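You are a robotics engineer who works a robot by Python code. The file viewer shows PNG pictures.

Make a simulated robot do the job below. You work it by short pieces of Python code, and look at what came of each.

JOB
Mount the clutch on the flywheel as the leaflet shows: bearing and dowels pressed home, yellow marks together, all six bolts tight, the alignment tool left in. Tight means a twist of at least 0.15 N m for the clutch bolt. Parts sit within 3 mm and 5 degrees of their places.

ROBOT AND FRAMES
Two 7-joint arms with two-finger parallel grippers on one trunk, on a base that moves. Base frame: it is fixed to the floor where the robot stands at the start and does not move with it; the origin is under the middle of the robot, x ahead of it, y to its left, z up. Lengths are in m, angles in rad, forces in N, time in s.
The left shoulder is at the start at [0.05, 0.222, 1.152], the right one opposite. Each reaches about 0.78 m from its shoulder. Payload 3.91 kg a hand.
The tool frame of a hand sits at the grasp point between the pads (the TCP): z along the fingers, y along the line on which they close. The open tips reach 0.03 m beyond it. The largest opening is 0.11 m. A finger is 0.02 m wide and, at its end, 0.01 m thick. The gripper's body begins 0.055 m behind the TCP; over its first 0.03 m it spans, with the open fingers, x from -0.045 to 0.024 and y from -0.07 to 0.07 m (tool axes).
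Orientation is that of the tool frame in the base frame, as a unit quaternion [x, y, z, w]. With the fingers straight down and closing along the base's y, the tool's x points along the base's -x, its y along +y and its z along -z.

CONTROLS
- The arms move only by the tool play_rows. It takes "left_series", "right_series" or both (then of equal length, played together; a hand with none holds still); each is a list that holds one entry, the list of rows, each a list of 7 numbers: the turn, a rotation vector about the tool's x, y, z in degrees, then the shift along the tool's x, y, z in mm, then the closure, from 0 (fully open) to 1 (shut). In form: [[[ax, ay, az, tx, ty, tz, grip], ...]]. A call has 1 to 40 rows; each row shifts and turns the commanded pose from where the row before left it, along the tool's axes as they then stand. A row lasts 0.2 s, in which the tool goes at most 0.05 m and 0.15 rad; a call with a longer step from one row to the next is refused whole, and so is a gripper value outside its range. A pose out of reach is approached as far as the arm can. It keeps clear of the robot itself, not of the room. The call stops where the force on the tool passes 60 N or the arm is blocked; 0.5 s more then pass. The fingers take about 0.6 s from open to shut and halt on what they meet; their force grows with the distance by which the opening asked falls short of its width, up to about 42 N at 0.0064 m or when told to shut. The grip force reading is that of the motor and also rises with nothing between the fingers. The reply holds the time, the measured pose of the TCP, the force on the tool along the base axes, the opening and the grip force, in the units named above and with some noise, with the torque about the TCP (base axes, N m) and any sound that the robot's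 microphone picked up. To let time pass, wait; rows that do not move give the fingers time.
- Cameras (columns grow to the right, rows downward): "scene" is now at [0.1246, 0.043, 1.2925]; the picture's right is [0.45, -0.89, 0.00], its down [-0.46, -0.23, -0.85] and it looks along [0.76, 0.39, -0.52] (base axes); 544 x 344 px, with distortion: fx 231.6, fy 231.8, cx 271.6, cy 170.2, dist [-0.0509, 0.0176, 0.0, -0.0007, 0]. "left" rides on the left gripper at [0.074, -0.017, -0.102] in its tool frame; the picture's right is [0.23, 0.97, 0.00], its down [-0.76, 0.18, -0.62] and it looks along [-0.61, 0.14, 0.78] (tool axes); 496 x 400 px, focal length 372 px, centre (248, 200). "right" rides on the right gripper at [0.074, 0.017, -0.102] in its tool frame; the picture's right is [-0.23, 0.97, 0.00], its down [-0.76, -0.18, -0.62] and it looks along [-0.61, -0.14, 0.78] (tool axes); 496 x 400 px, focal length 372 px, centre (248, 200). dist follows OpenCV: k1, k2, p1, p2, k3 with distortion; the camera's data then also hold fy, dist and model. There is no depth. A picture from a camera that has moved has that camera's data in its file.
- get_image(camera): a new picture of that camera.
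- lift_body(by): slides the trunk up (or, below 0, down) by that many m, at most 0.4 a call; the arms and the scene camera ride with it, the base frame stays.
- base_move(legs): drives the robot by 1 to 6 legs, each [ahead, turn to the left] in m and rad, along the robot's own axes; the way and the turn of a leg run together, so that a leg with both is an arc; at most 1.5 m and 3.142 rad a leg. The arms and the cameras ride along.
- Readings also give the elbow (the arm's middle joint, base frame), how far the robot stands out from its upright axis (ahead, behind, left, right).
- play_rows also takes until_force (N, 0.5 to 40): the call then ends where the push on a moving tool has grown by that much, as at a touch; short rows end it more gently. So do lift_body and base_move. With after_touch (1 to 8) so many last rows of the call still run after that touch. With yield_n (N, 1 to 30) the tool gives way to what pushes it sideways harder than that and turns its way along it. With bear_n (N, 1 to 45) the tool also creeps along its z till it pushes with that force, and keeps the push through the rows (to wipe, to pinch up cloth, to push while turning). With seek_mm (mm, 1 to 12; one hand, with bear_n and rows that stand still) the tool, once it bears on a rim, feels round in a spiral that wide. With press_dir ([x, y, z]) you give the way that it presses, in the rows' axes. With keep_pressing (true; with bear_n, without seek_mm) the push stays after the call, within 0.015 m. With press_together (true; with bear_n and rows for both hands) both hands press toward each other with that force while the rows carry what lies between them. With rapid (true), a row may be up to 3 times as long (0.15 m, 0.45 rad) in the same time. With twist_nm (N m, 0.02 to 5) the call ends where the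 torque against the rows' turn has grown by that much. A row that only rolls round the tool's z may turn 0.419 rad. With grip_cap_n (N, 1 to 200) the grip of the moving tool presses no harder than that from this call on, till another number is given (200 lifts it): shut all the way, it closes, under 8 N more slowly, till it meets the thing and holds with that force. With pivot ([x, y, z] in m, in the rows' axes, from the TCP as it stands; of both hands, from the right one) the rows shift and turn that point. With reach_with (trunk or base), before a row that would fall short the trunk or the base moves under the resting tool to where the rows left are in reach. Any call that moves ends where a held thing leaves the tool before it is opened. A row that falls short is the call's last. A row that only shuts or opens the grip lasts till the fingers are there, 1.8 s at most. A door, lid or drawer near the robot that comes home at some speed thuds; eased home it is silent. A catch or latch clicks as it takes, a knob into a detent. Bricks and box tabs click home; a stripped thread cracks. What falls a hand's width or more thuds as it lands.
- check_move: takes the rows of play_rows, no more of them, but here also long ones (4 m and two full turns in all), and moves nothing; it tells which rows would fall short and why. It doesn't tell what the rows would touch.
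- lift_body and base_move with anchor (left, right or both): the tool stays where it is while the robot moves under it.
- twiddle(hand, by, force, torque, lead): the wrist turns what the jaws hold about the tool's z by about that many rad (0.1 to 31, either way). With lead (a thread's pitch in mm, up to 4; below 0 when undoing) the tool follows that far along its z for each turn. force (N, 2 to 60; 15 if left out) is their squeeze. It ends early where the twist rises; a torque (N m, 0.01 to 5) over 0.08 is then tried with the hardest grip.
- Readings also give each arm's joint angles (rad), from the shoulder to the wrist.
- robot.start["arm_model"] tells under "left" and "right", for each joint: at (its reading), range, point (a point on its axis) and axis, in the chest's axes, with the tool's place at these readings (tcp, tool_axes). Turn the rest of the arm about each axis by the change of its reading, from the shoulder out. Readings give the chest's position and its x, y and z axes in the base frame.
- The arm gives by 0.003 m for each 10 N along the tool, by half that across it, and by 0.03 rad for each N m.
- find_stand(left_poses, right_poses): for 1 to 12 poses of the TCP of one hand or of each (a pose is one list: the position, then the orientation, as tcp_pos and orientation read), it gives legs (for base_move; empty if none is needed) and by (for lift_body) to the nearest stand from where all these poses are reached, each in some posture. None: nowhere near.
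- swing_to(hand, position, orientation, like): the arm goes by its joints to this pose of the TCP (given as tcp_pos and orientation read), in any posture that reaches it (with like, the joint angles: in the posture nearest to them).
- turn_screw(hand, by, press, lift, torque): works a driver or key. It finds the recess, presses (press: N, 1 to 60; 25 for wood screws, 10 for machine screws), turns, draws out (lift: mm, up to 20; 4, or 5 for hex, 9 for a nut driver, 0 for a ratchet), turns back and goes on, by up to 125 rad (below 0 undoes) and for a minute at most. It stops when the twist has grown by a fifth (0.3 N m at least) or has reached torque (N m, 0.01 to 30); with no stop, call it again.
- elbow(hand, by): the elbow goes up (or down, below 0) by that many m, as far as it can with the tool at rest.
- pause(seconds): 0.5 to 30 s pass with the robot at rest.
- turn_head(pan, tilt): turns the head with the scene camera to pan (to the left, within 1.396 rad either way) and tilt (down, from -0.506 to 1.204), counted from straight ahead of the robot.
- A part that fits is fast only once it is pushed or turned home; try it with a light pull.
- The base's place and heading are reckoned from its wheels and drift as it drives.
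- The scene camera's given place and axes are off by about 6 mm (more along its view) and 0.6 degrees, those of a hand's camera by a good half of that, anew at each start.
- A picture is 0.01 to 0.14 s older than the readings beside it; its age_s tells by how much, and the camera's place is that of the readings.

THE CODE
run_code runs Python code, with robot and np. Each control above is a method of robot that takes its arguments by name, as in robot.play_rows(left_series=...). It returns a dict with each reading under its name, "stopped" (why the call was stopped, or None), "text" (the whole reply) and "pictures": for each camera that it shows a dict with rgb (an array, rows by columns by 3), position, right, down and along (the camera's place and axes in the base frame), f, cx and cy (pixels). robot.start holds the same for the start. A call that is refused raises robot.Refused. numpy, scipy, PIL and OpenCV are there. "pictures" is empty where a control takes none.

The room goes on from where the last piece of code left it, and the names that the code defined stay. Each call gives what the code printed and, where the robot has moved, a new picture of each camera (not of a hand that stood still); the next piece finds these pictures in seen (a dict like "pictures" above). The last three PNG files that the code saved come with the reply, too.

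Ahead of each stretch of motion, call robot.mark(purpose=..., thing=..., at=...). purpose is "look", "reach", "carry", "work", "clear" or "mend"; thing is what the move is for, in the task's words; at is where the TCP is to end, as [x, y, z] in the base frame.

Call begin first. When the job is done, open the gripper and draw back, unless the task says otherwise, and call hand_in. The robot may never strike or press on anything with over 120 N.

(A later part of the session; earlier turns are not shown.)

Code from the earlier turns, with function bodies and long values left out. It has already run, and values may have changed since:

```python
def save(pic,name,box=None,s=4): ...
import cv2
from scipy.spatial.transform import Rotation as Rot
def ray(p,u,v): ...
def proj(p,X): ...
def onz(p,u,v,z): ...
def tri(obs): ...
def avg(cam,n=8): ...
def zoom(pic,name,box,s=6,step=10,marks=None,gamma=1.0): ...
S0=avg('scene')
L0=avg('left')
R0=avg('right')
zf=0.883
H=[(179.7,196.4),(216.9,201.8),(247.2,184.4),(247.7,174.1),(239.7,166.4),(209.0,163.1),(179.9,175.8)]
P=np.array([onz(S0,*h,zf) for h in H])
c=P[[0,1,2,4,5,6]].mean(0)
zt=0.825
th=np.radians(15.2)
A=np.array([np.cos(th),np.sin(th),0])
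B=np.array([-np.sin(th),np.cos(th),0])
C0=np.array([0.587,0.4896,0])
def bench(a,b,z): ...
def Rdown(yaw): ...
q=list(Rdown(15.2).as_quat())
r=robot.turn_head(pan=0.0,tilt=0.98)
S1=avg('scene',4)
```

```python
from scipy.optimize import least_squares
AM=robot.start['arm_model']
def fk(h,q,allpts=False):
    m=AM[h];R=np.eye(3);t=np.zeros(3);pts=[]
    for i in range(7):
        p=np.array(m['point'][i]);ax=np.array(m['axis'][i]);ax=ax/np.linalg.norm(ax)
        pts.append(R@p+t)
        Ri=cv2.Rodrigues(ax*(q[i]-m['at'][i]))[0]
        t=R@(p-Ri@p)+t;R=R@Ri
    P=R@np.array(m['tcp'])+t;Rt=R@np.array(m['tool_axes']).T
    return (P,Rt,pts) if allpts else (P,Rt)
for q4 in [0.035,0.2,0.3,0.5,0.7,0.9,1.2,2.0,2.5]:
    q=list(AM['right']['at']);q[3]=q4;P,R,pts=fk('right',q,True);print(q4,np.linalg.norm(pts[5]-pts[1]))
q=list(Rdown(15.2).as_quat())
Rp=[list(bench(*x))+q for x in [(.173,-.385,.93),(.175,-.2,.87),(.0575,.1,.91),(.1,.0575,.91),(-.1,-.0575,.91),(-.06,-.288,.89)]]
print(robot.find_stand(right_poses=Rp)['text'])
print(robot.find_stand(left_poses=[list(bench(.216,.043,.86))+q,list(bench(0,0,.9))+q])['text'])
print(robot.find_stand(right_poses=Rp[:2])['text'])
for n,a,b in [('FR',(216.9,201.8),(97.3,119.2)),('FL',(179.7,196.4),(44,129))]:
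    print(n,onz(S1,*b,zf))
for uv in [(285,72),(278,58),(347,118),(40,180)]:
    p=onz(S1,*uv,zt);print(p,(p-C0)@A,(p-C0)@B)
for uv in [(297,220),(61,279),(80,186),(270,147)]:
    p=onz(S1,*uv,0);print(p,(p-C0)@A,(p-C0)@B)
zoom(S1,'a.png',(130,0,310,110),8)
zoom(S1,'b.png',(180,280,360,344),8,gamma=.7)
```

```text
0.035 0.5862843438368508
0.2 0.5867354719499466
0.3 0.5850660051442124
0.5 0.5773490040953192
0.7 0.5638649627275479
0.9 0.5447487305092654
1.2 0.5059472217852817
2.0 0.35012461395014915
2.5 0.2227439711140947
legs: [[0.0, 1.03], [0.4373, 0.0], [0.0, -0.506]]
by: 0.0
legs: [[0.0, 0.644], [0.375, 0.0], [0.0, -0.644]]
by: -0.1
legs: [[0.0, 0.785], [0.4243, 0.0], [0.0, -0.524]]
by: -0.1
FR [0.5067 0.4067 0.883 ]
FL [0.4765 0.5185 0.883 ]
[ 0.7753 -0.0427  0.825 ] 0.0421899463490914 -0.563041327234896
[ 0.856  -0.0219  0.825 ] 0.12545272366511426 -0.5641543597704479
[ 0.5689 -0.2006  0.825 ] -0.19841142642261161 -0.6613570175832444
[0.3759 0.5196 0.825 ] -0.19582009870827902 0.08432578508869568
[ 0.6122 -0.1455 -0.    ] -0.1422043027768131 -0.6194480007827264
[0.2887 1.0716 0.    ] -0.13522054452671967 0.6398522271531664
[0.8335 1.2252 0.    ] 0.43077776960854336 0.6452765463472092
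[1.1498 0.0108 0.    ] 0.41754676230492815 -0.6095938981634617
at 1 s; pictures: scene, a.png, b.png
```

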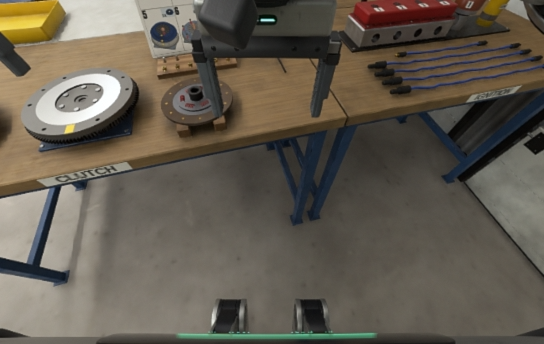

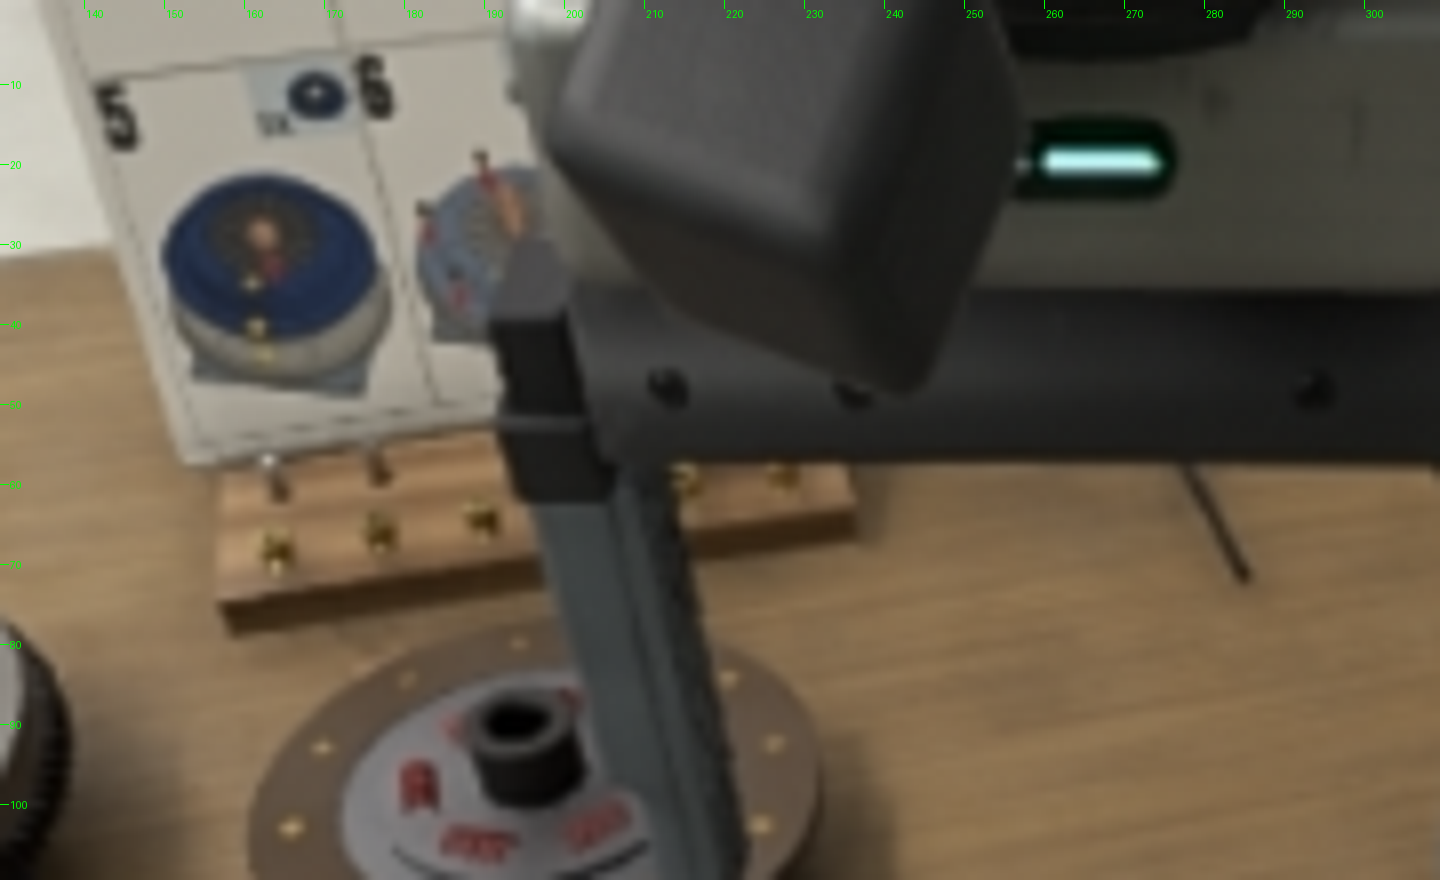

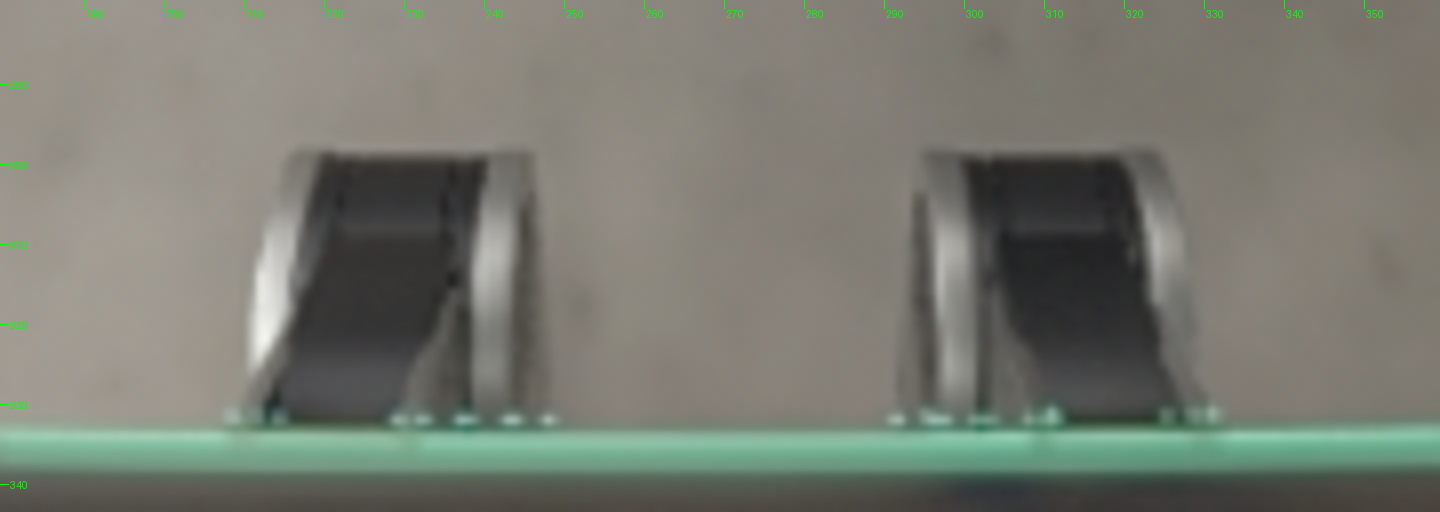

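```python
x0,y0,h0=r['robot x, y, heading']
via=bench(-0.48,-0.05,0);d=via[:2]-[x0,y0];h1=np.arctan2(d[1],d[0])
legs=[[0,h1-h0],[float(np.linalg.norm(d)),0],[0,th-h1],[0.095,0]];print(legs)
robot.mark(purpose='reach',thing='stand at the flywheel for the bearing and dowels',at=list(bench(-0.385+0.3407,-0.05,1.087)))
r=robot.base_move(legs=[[float(a),float(b)] for a,b in legs]);print(r['text'])
S2=avg('scene');L2=avg('left');R2=avg('right');save(S2,'a.png',None,3)
```

```text
[[0, np.float64(1.1559596882342797)], [0.34072379390691665, 0], [0, np.float64(-0.8926696419311417)], [0.095, 0]]
clock: 9.9
left_tcp_pos: [0.5006, 0.8489, 1.1028]
left_orientation: [-0.142, 0.99, 0.001, 0.0]
left_ft_force: [0.1, 1.2, 0.1]
left_torque: [-0.01, -0.01, -0.03]
left_gripper_width: 0.1101
left_grasp_force: 0.1
left_joint angles: [-0.342, 2.136, 0.374, 1.665, 2.096, -1.501, 0.279]
left_elbow: [0.2147, 0.8315, 1.301]
right_tcp_pos: [0.5508, 0.447, 1.0855]
right_orientation: [-0.141, 0.99, 0.001, 0.0]
right_ft_force: [-0.6, 0.2, 0.2]
right_torque: [0.0, -0.01, 0.01]
right_gripper_width: 0.1099
right_grasp_force: 0.1
right_joint angles: [1.714, 0.234, -1.302, 1.824, -1.354, 1.822, -1.504]
right_elbow: [0.6273, 0.1766, 1.1978]
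trunk travel left (down, up): [-0.394, 0.088]
robot x, y, heading: [0.2246, 0.3478, 0.28]
stands out: [0.449, 0.293, 0.539, 0.328]
chest position: [0.225, 0.347, 1.1527]
chest axes: [[0.9605, 0.2783, 0.0003], [-0.2783, 0.9605, 0.0], [-0.0003, -0.0001, 1.0]]
head pan, tilt: [0.0, 0.981]
at 10 s; pictures: scene, right, left, a.png
```

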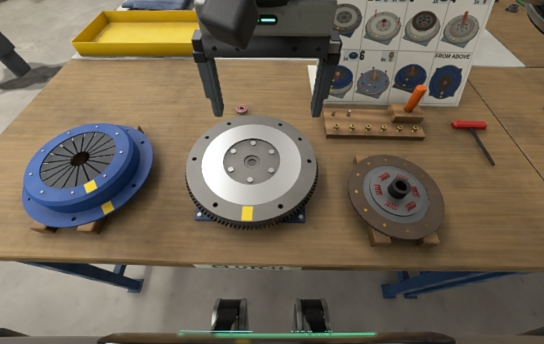

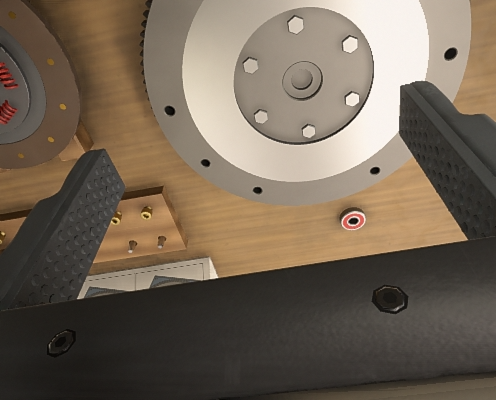

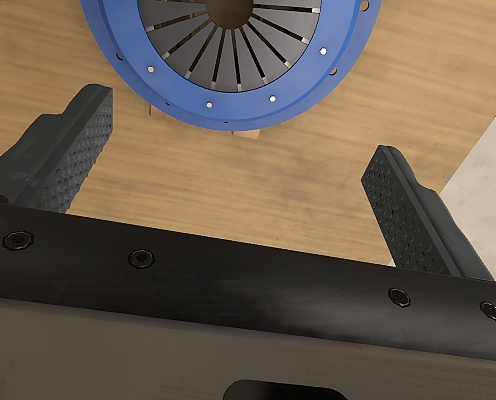

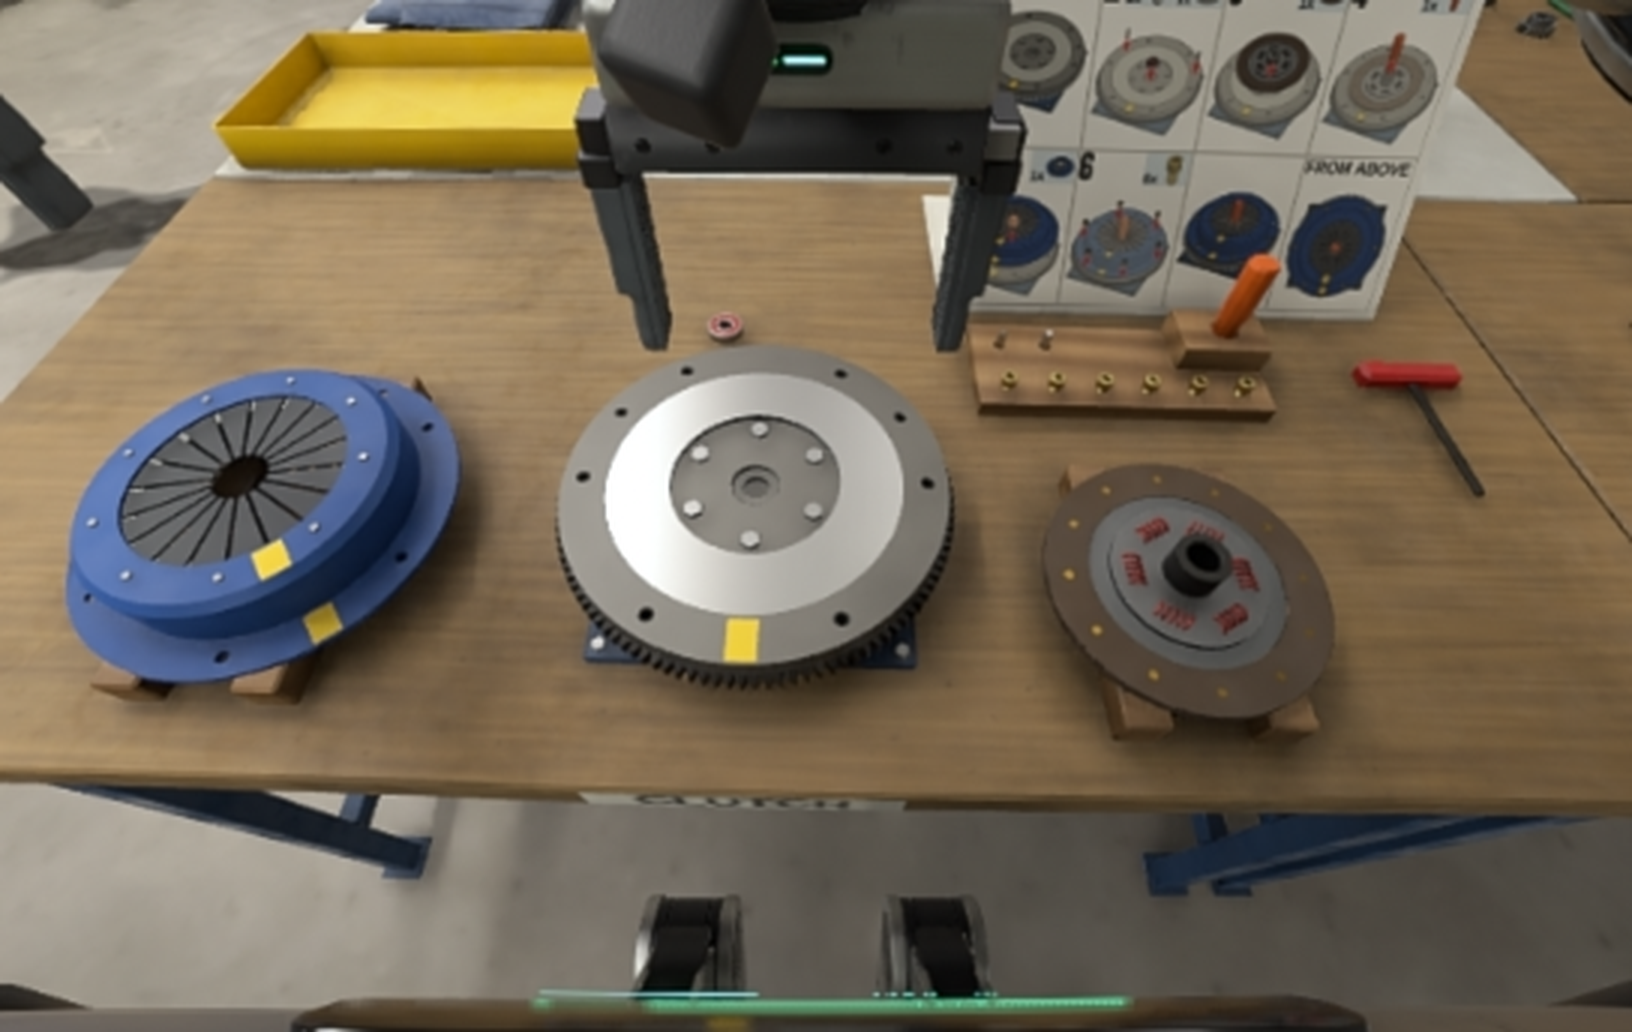

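```python
last=r
zoom(S2,'a.png',(330,0,500,110),9)
zoom(S2,'b.png',(315,80,435,145),12)
zoom(R2,'c.png',(90,140,400,270),5)
```

```text
at 10 s; pictures: a.png, b.png, c.png
```

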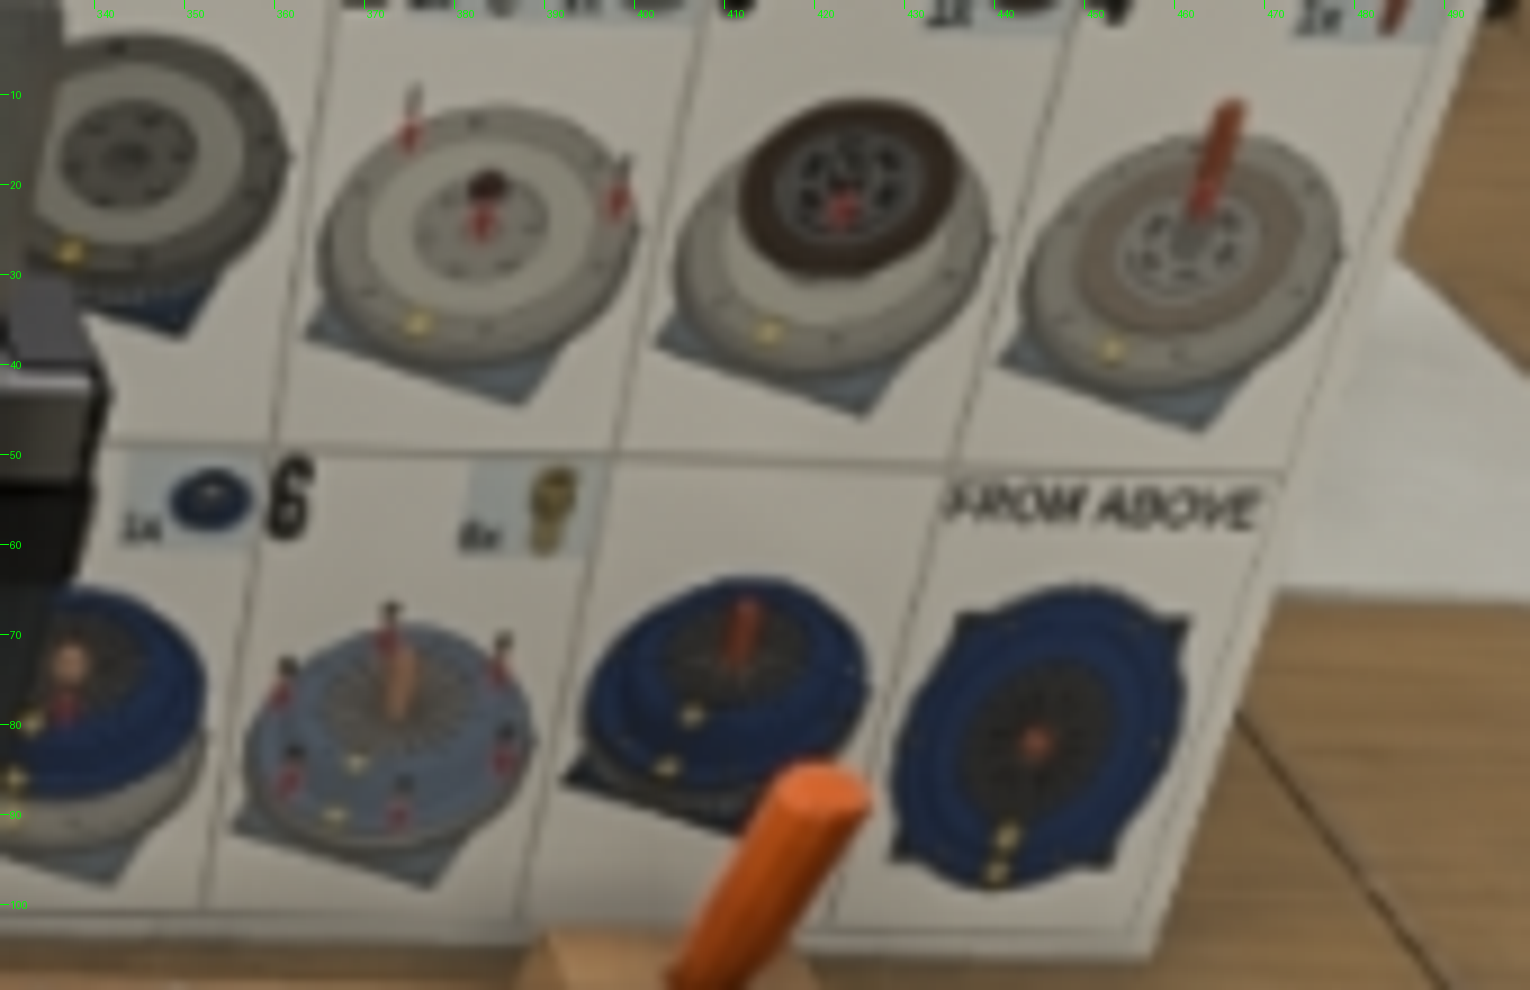

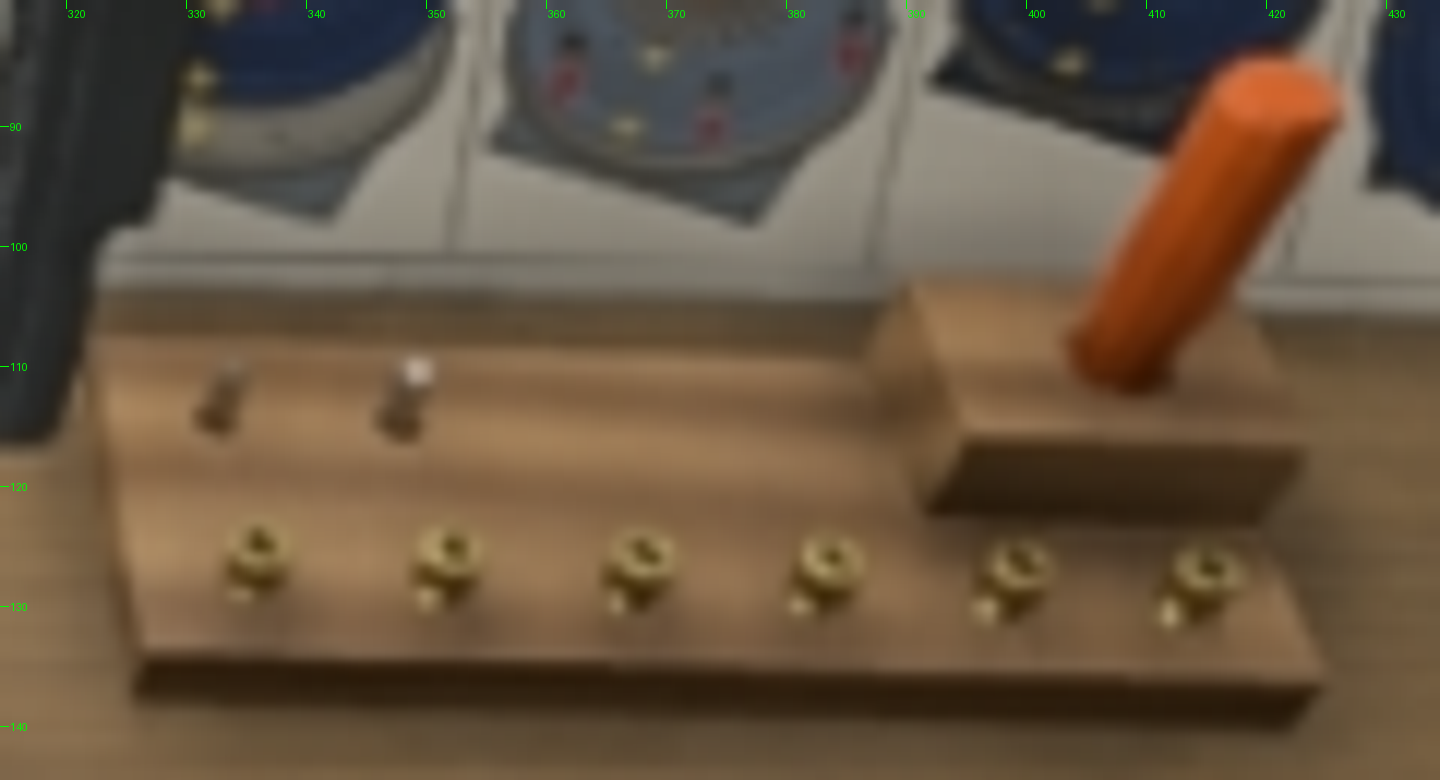

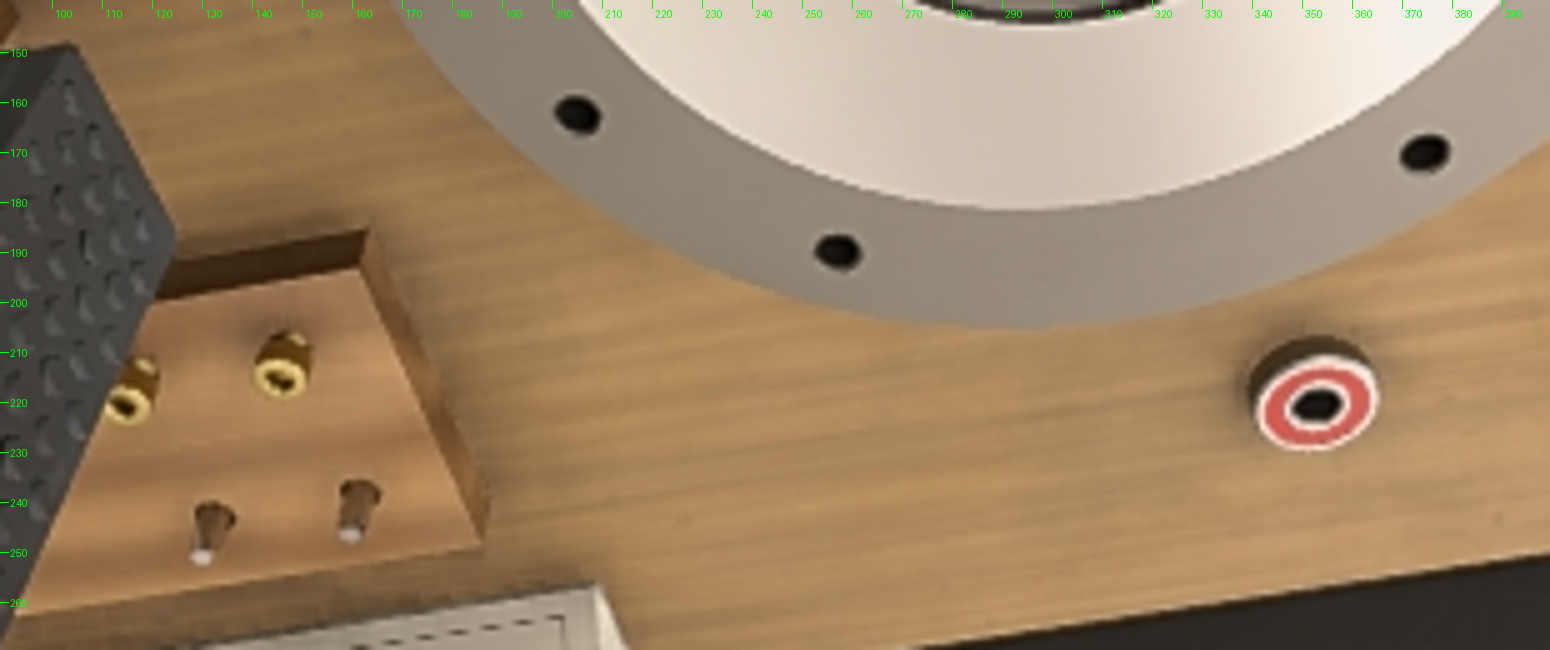

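```python
zoom(S2,'d.png',(180,95,325,235),9)
zoom(R2,'e.png',(225,0,385,155),8)
zoom(R2,'f.png',(330,198,380,242),20,5)
```

```text
at 10 s; pictures: d.png, e.png, f.png
```

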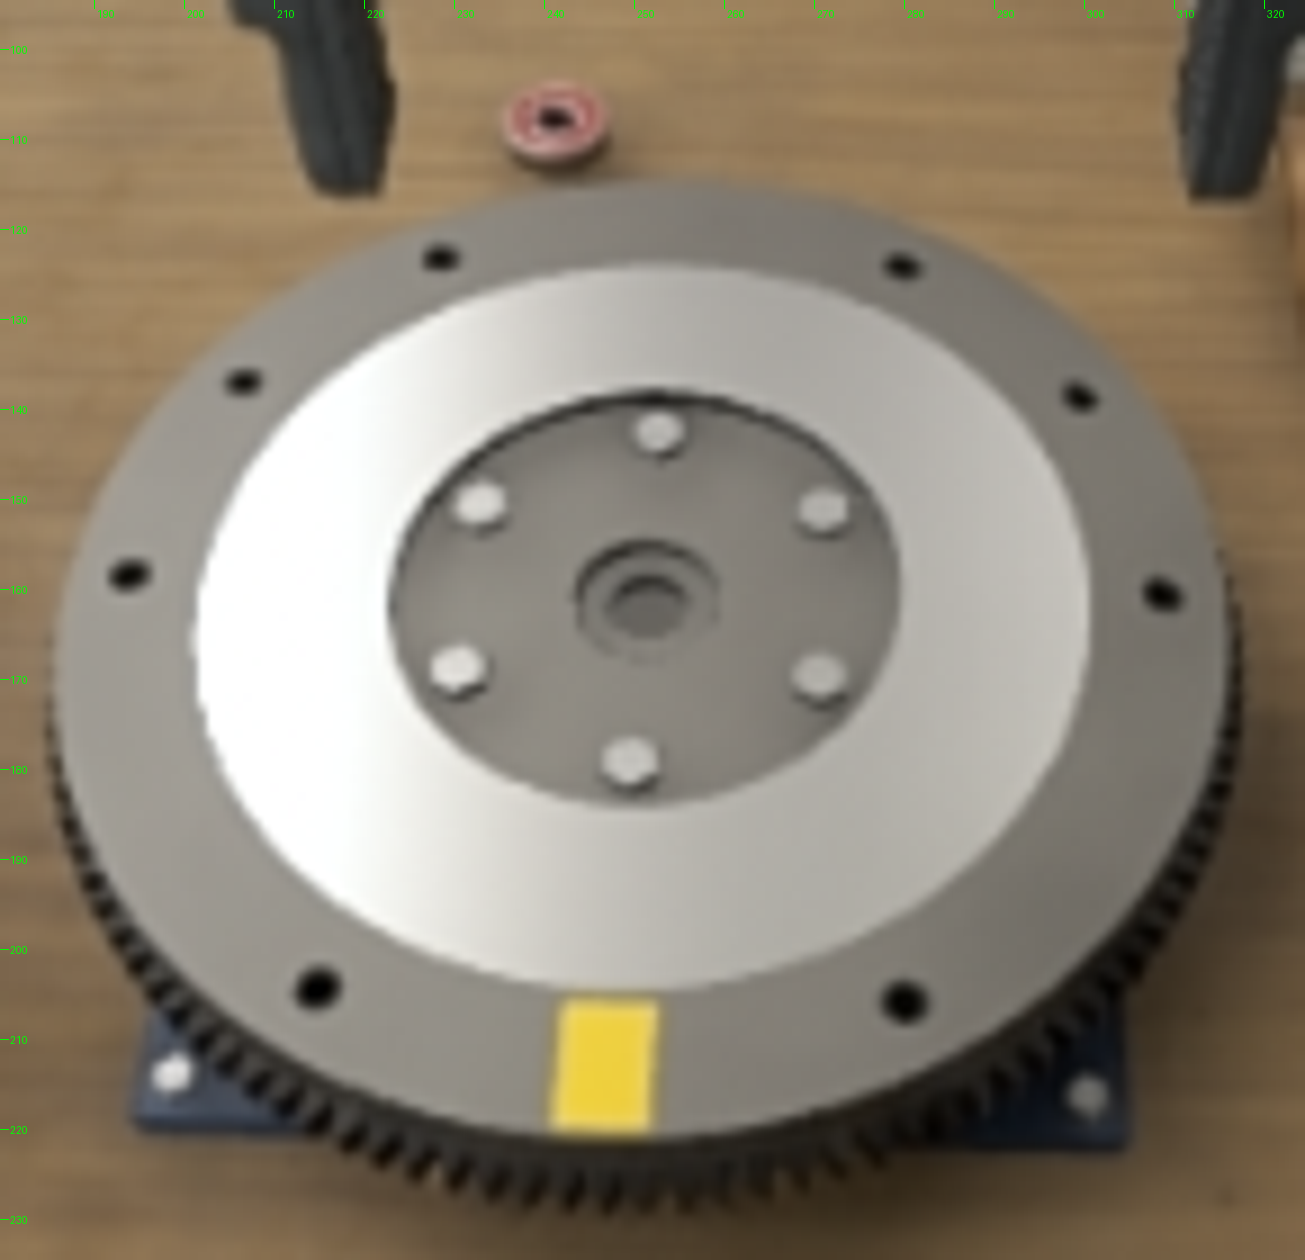

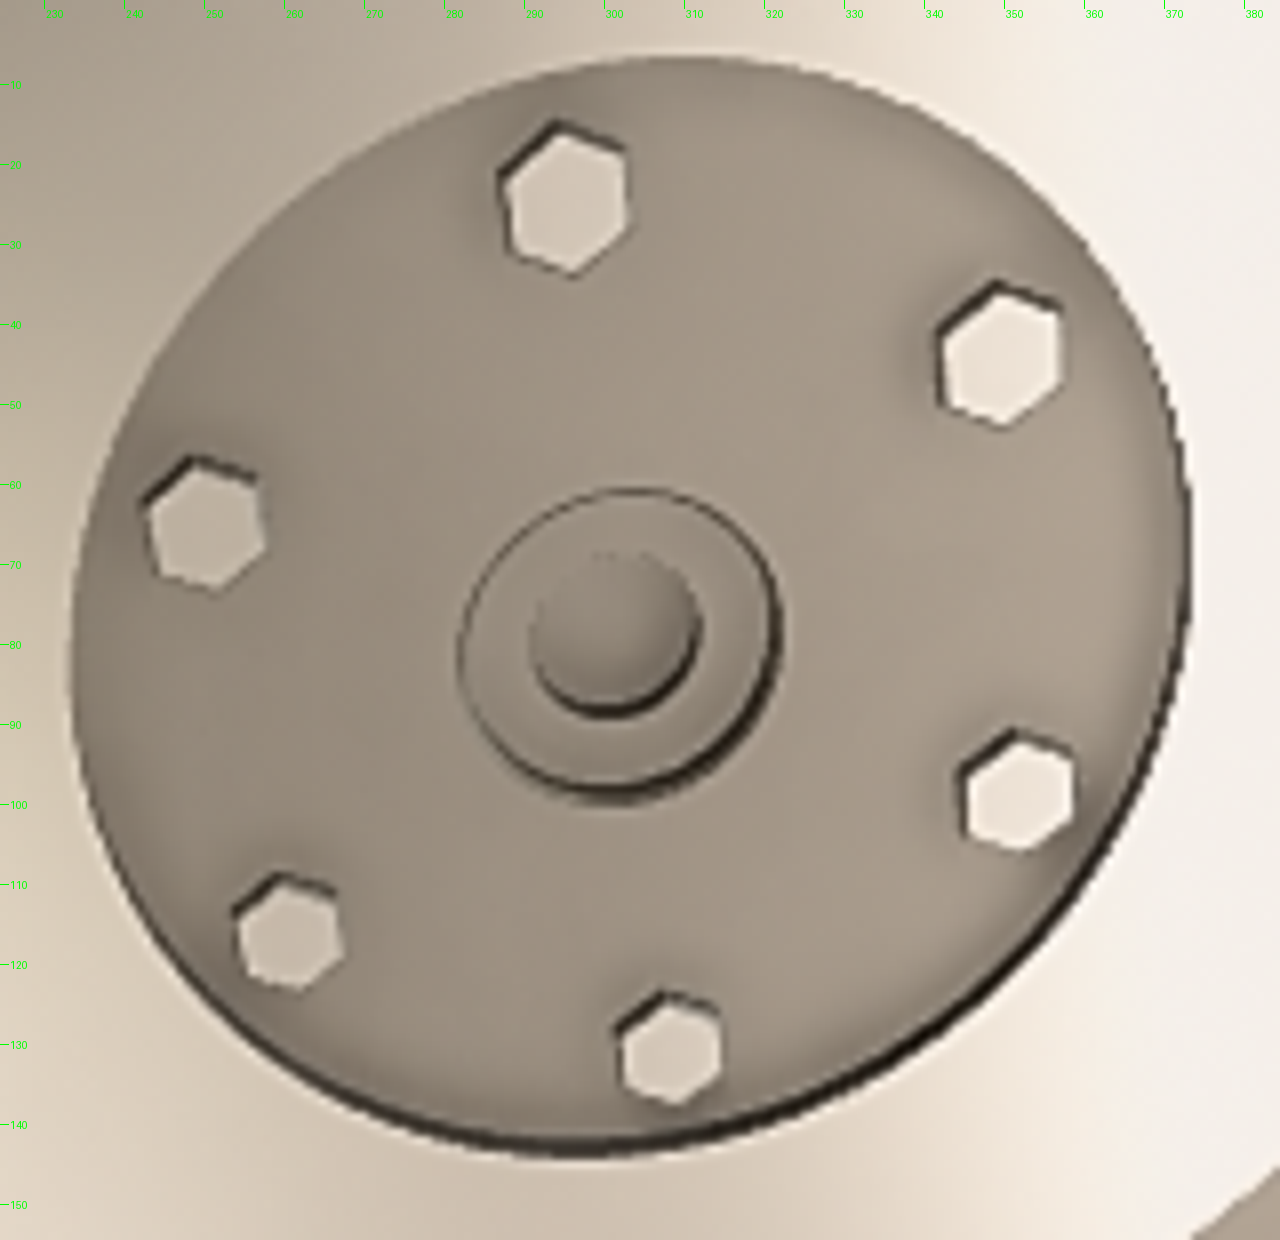

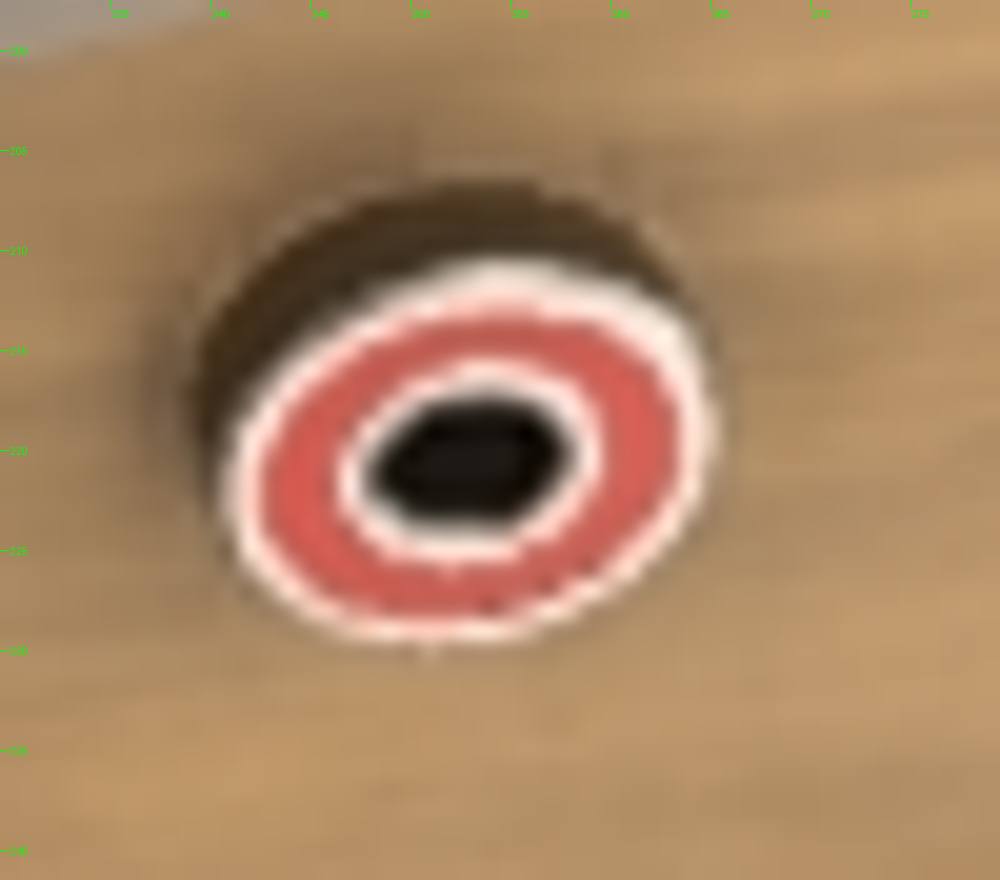

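```python
from scipy import ndimage as ndi
def blob(p,u,v,rad=6,dark=True,ch=None):
    a=p['rgb'].astype(float); g=a.mean(2) if ch is None else ch(a)
    s=8;u0=int(round(u))-rad;v0=int(round(v))-rad
    w=g[v0:v0+2*rad+1,u0:u0+2*rad+1]; w=cv2.resize(w,None,fx=s,fy=s,interpolation=cv2.INTER_CUBIC)
    if not dark: w=-w
    bg=np.median(np.r_[w[0],w[-1],w[:,0],w[:,-1]]); n=w.shape[0]
    lo=w[n//4:3*n//4,n//4:3*n//4].min()
    m=w<(bg+lo)/2; lab,k=ndi.label(m)
    cs=[(np.hypot(*(np.array(ndi.center_of_mass(lab==i))-n/2))/np.sqrt((lab==i).sum()),i) for i in range(1,k+1)]
    m=ndi.binary_fill_holes(lab==min(cs)[1]); cy,cx=ndi.center_of_mass(m)
    return (u0+(cx+.5)/s-.5,v0+(cy+.5)/s-.5),m.sum()/s/s
PIC={'S0':(S0,'scene',0),'S1':(S1,'scene',0),'L0':(L0,'left',0),'S2':(S2,'scene',1),'R2':(R2,'right',1),'L2':(L2,'left',1)}
OBS=[] # (pic,name,u,v,sigma)
def addb(k,name,u,v,rad=5,sig=.25,**kw):
    (uu,vv),ar=blob(PIC[k][0],u,v,rad,**kw);OBS.append((k,name,uu,vv,sig));print(k,name,round(uu,2),round(vv,2),round(ar,1))
for n,uv in [('h150',(214.8,204.3)),('h-150',(280,205.8)),('h-90',(308.6,160.5)),('h-60',(299.5,138.6)),('h-30',(279.7,124.1)),('h30',(228.5,123.2)),('h60',(206.6,137)),('h90',(193.9,158.4))]: addb('S2',n,*uv,4)
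for n,uv in zip(['h150','h-150','h-90','h-60','h-30','h30','h90'],H): OBS.append(('S0',n,*uv,.3))
for n,uv in [('h-150',(224.9,135.3)),('h150',(341.5,131.6)),('h-90',(181.5,213.2)),('h60',(359.7,242.9))]: addb('L0',n,*uv,8)
for n,uv in [('h-90',(170,111)),('h-60',(205,162.4)),('h-30',(257,189.7)),('h30',(374.4,170)),('h90',(450,53))]: addb('R2',n,*uv,10)
addb('S2','bear',241.2,107.7,3,ch=lambda a:a[...,0]);addb('R2','bear',352.9,220.4,7,ch=lambda a:a[...,0])
OBS+=[('S2','dow1',333.8,109.9,.5),('S2','dow2',349.3,110.4,.3),('R2','dow1',159.6,246.3,.3),('R2','dow2',129.9,250.8,.3),
('S2','dow1b',332.4,114.2,.5),('S2','dow2b',347.7,114.7,.5),('R2','dow1b',161.5,238.2,.5),('R2','dow2b',132.5,242.6,.5),
('S2','bolt1',336.2,124.8,.3),('S2','bolt2',352.2,125.2,.3),('R2','bolt1',145.4,215.5,.3),('R2','bolt2',114.9,220.7,.3),
('S2','rackFL',326.3,134,.5),('R2','rackFL',161.3,192.8,.5),('S2','rackFLb',325.5,137.6,.7),('R2','rackFLb',163.2,185.3,.7),('S1','dow1',162.9,57.7,.4)]
ps=[robot.get_image(camera='right')['pictures']['right'] for i in range(3)]
for p in ps: print(p['position'],p['along'])
zoom(R2,'a.png',(0,135,140,320),6);zoom(R2,'b.png',(385,70,496,250),6)
```

```text
S2 h150 214.85 204.4 14.4
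S2 h-150 280.07 205.93 15.6
S2 h-90 308.66 160.64 9.2
S2 h-60 299.51 138.7 6.5
S2 h-30 279.78 124.19 6.5
S2 h30 228.52 123.25 6.6
S2 h60 206.62 137.02 6.5
S2 h90 193.9 158.46 9.3
L0 h-150 224.89 135.35 55.5
L0 h150 341.52 131.72 62.8
L0 h-90 181.73 213.33 33.0
L0 h60 359.83 243.09 22.7
R2 h-90 169.49 110.24 74.1
R2 h-60 205.22 162.51 48.0
R2 h-30 257.22 189.87 44.6
R2 h30 374.58 170.21 52.6
R2 h90 450.24 53.49 117.2
S2 bear 241.2 107.78 5.7
R2 bear 353.04 220.66 45.5
[0.4752 0.441  1.1883] [ 0.6217  0.0351 -0.7825]
[0.4752 0.441  1.1883] [ 0.6217  0.0351 -0.7825]
[0.4752 0.441  1.1883] [ 0.6217  0.0351 -0.7825]
at 10 s; pictures: a.png, b.png
```

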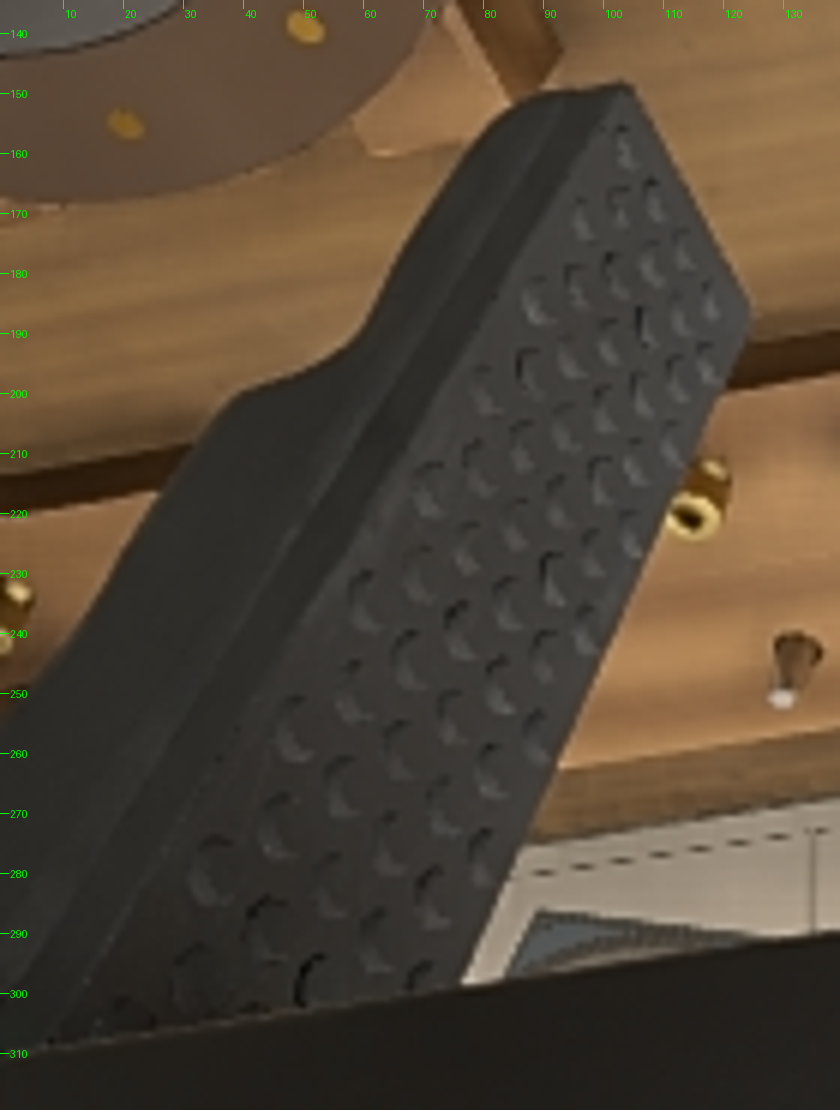

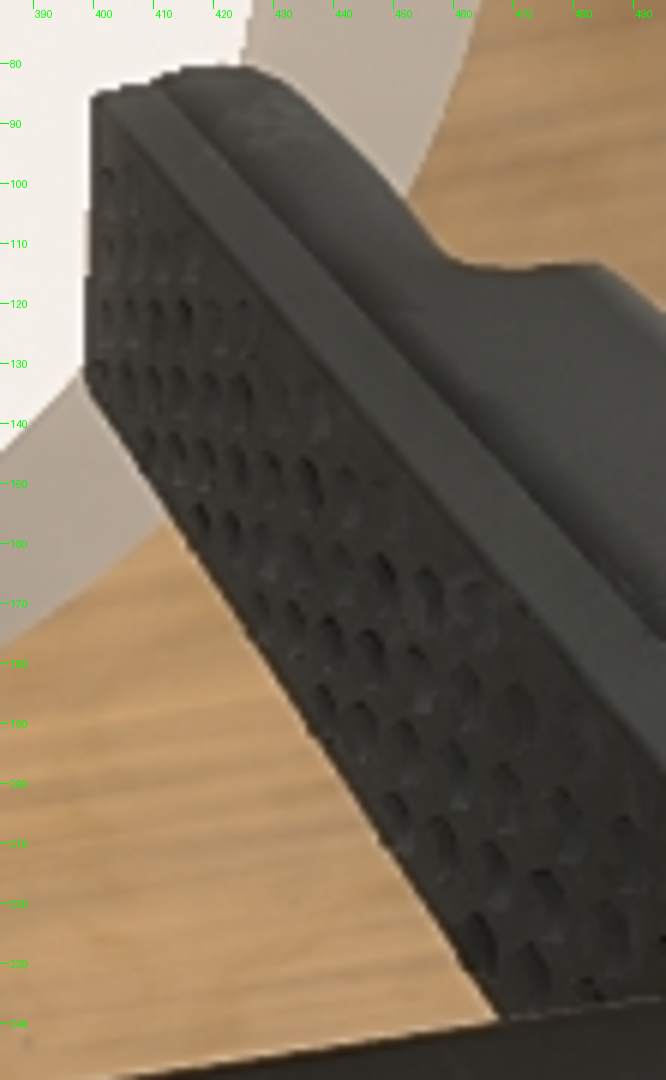

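```python
def camR(p): 
    M=np.stack([p['right'],p['down'],p['along']],1);U,_,Vt=np.linalg.svd(M);return U@Vt
for h,p,rr in [('right',R2,last),('right',R0,robot.start),('left',L2,last),('left',L0,robot.start)]:
    Rt=Rot.from_quat(rr[h+'_orientation']).as_matrix();print(h,Rt.T@(p['position']-rr[h+'_tcp_pos']));print((Rt.T@camR(p)).T)
print(last['right_orientation'],last['right_tcp_pos'],repr(R2['position'][0]))
Rt=Rot.from_quat(last['right_orientation']).as_matrix()
for y in(-.055,.055):
  for x in (.01,-.01):
    print(y,x,proj(R2,last['right_tcp_pos']+Rt@[x,y,.03]),proj(R2,last['right_tcp_pos']+Rt@[x,y,-.025]))
zoom(L2,'a.png',(0,70,125,225),7);zoom(L2,'b.png',(350,135,496,295),7)
```

```text
right [ 0.0742  0.0155 -0.1028]
[[-0.2284  0.9736 -0.0011]
 [-0.7615 -0.1793 -0.6229]
 [-0.6066 -0.1414  0.7823]]
right [ 0.0742  0.0159 -0.1016]
[[-0.2308  0.973  -0.0017]
 [-0.7608 -0.1816 -0.6231]
 [-0.6066 -0.1425  0.7821]]
left [ 0.0736 -0.0167 -0.0994]
[[ 0.2247  0.9744  0.0013]
 [-0.7614  0.1764 -0.6238]
 [-0.6081  0.1391  0.7816]]
left [ 0.0733 -0.0171 -0.1014]
[[ 0.2259  0.9742 -0.0005]
 [-0.7619  0.1764 -0.6232]
 [-0.607   0.1411  0.7821]]
[-0.141, 0.99, 0.001, 0.0] [0.5508, 0.447, 1.0855] np.float64(0.4752)
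-0.055 0.01 [116.3562 148.5733] [ 64.9721 244.3369]
-0.055 -0.01 [136.323  186.6501] [ 97.0974 286.3239]
0.055 0.01 [391.2422  89.3786] [456.883 173.921]
0.055 -0.01 [390.9691 136.2259] [449.014  230.0775]
at 10 s; pictures: a.png, b.png
```

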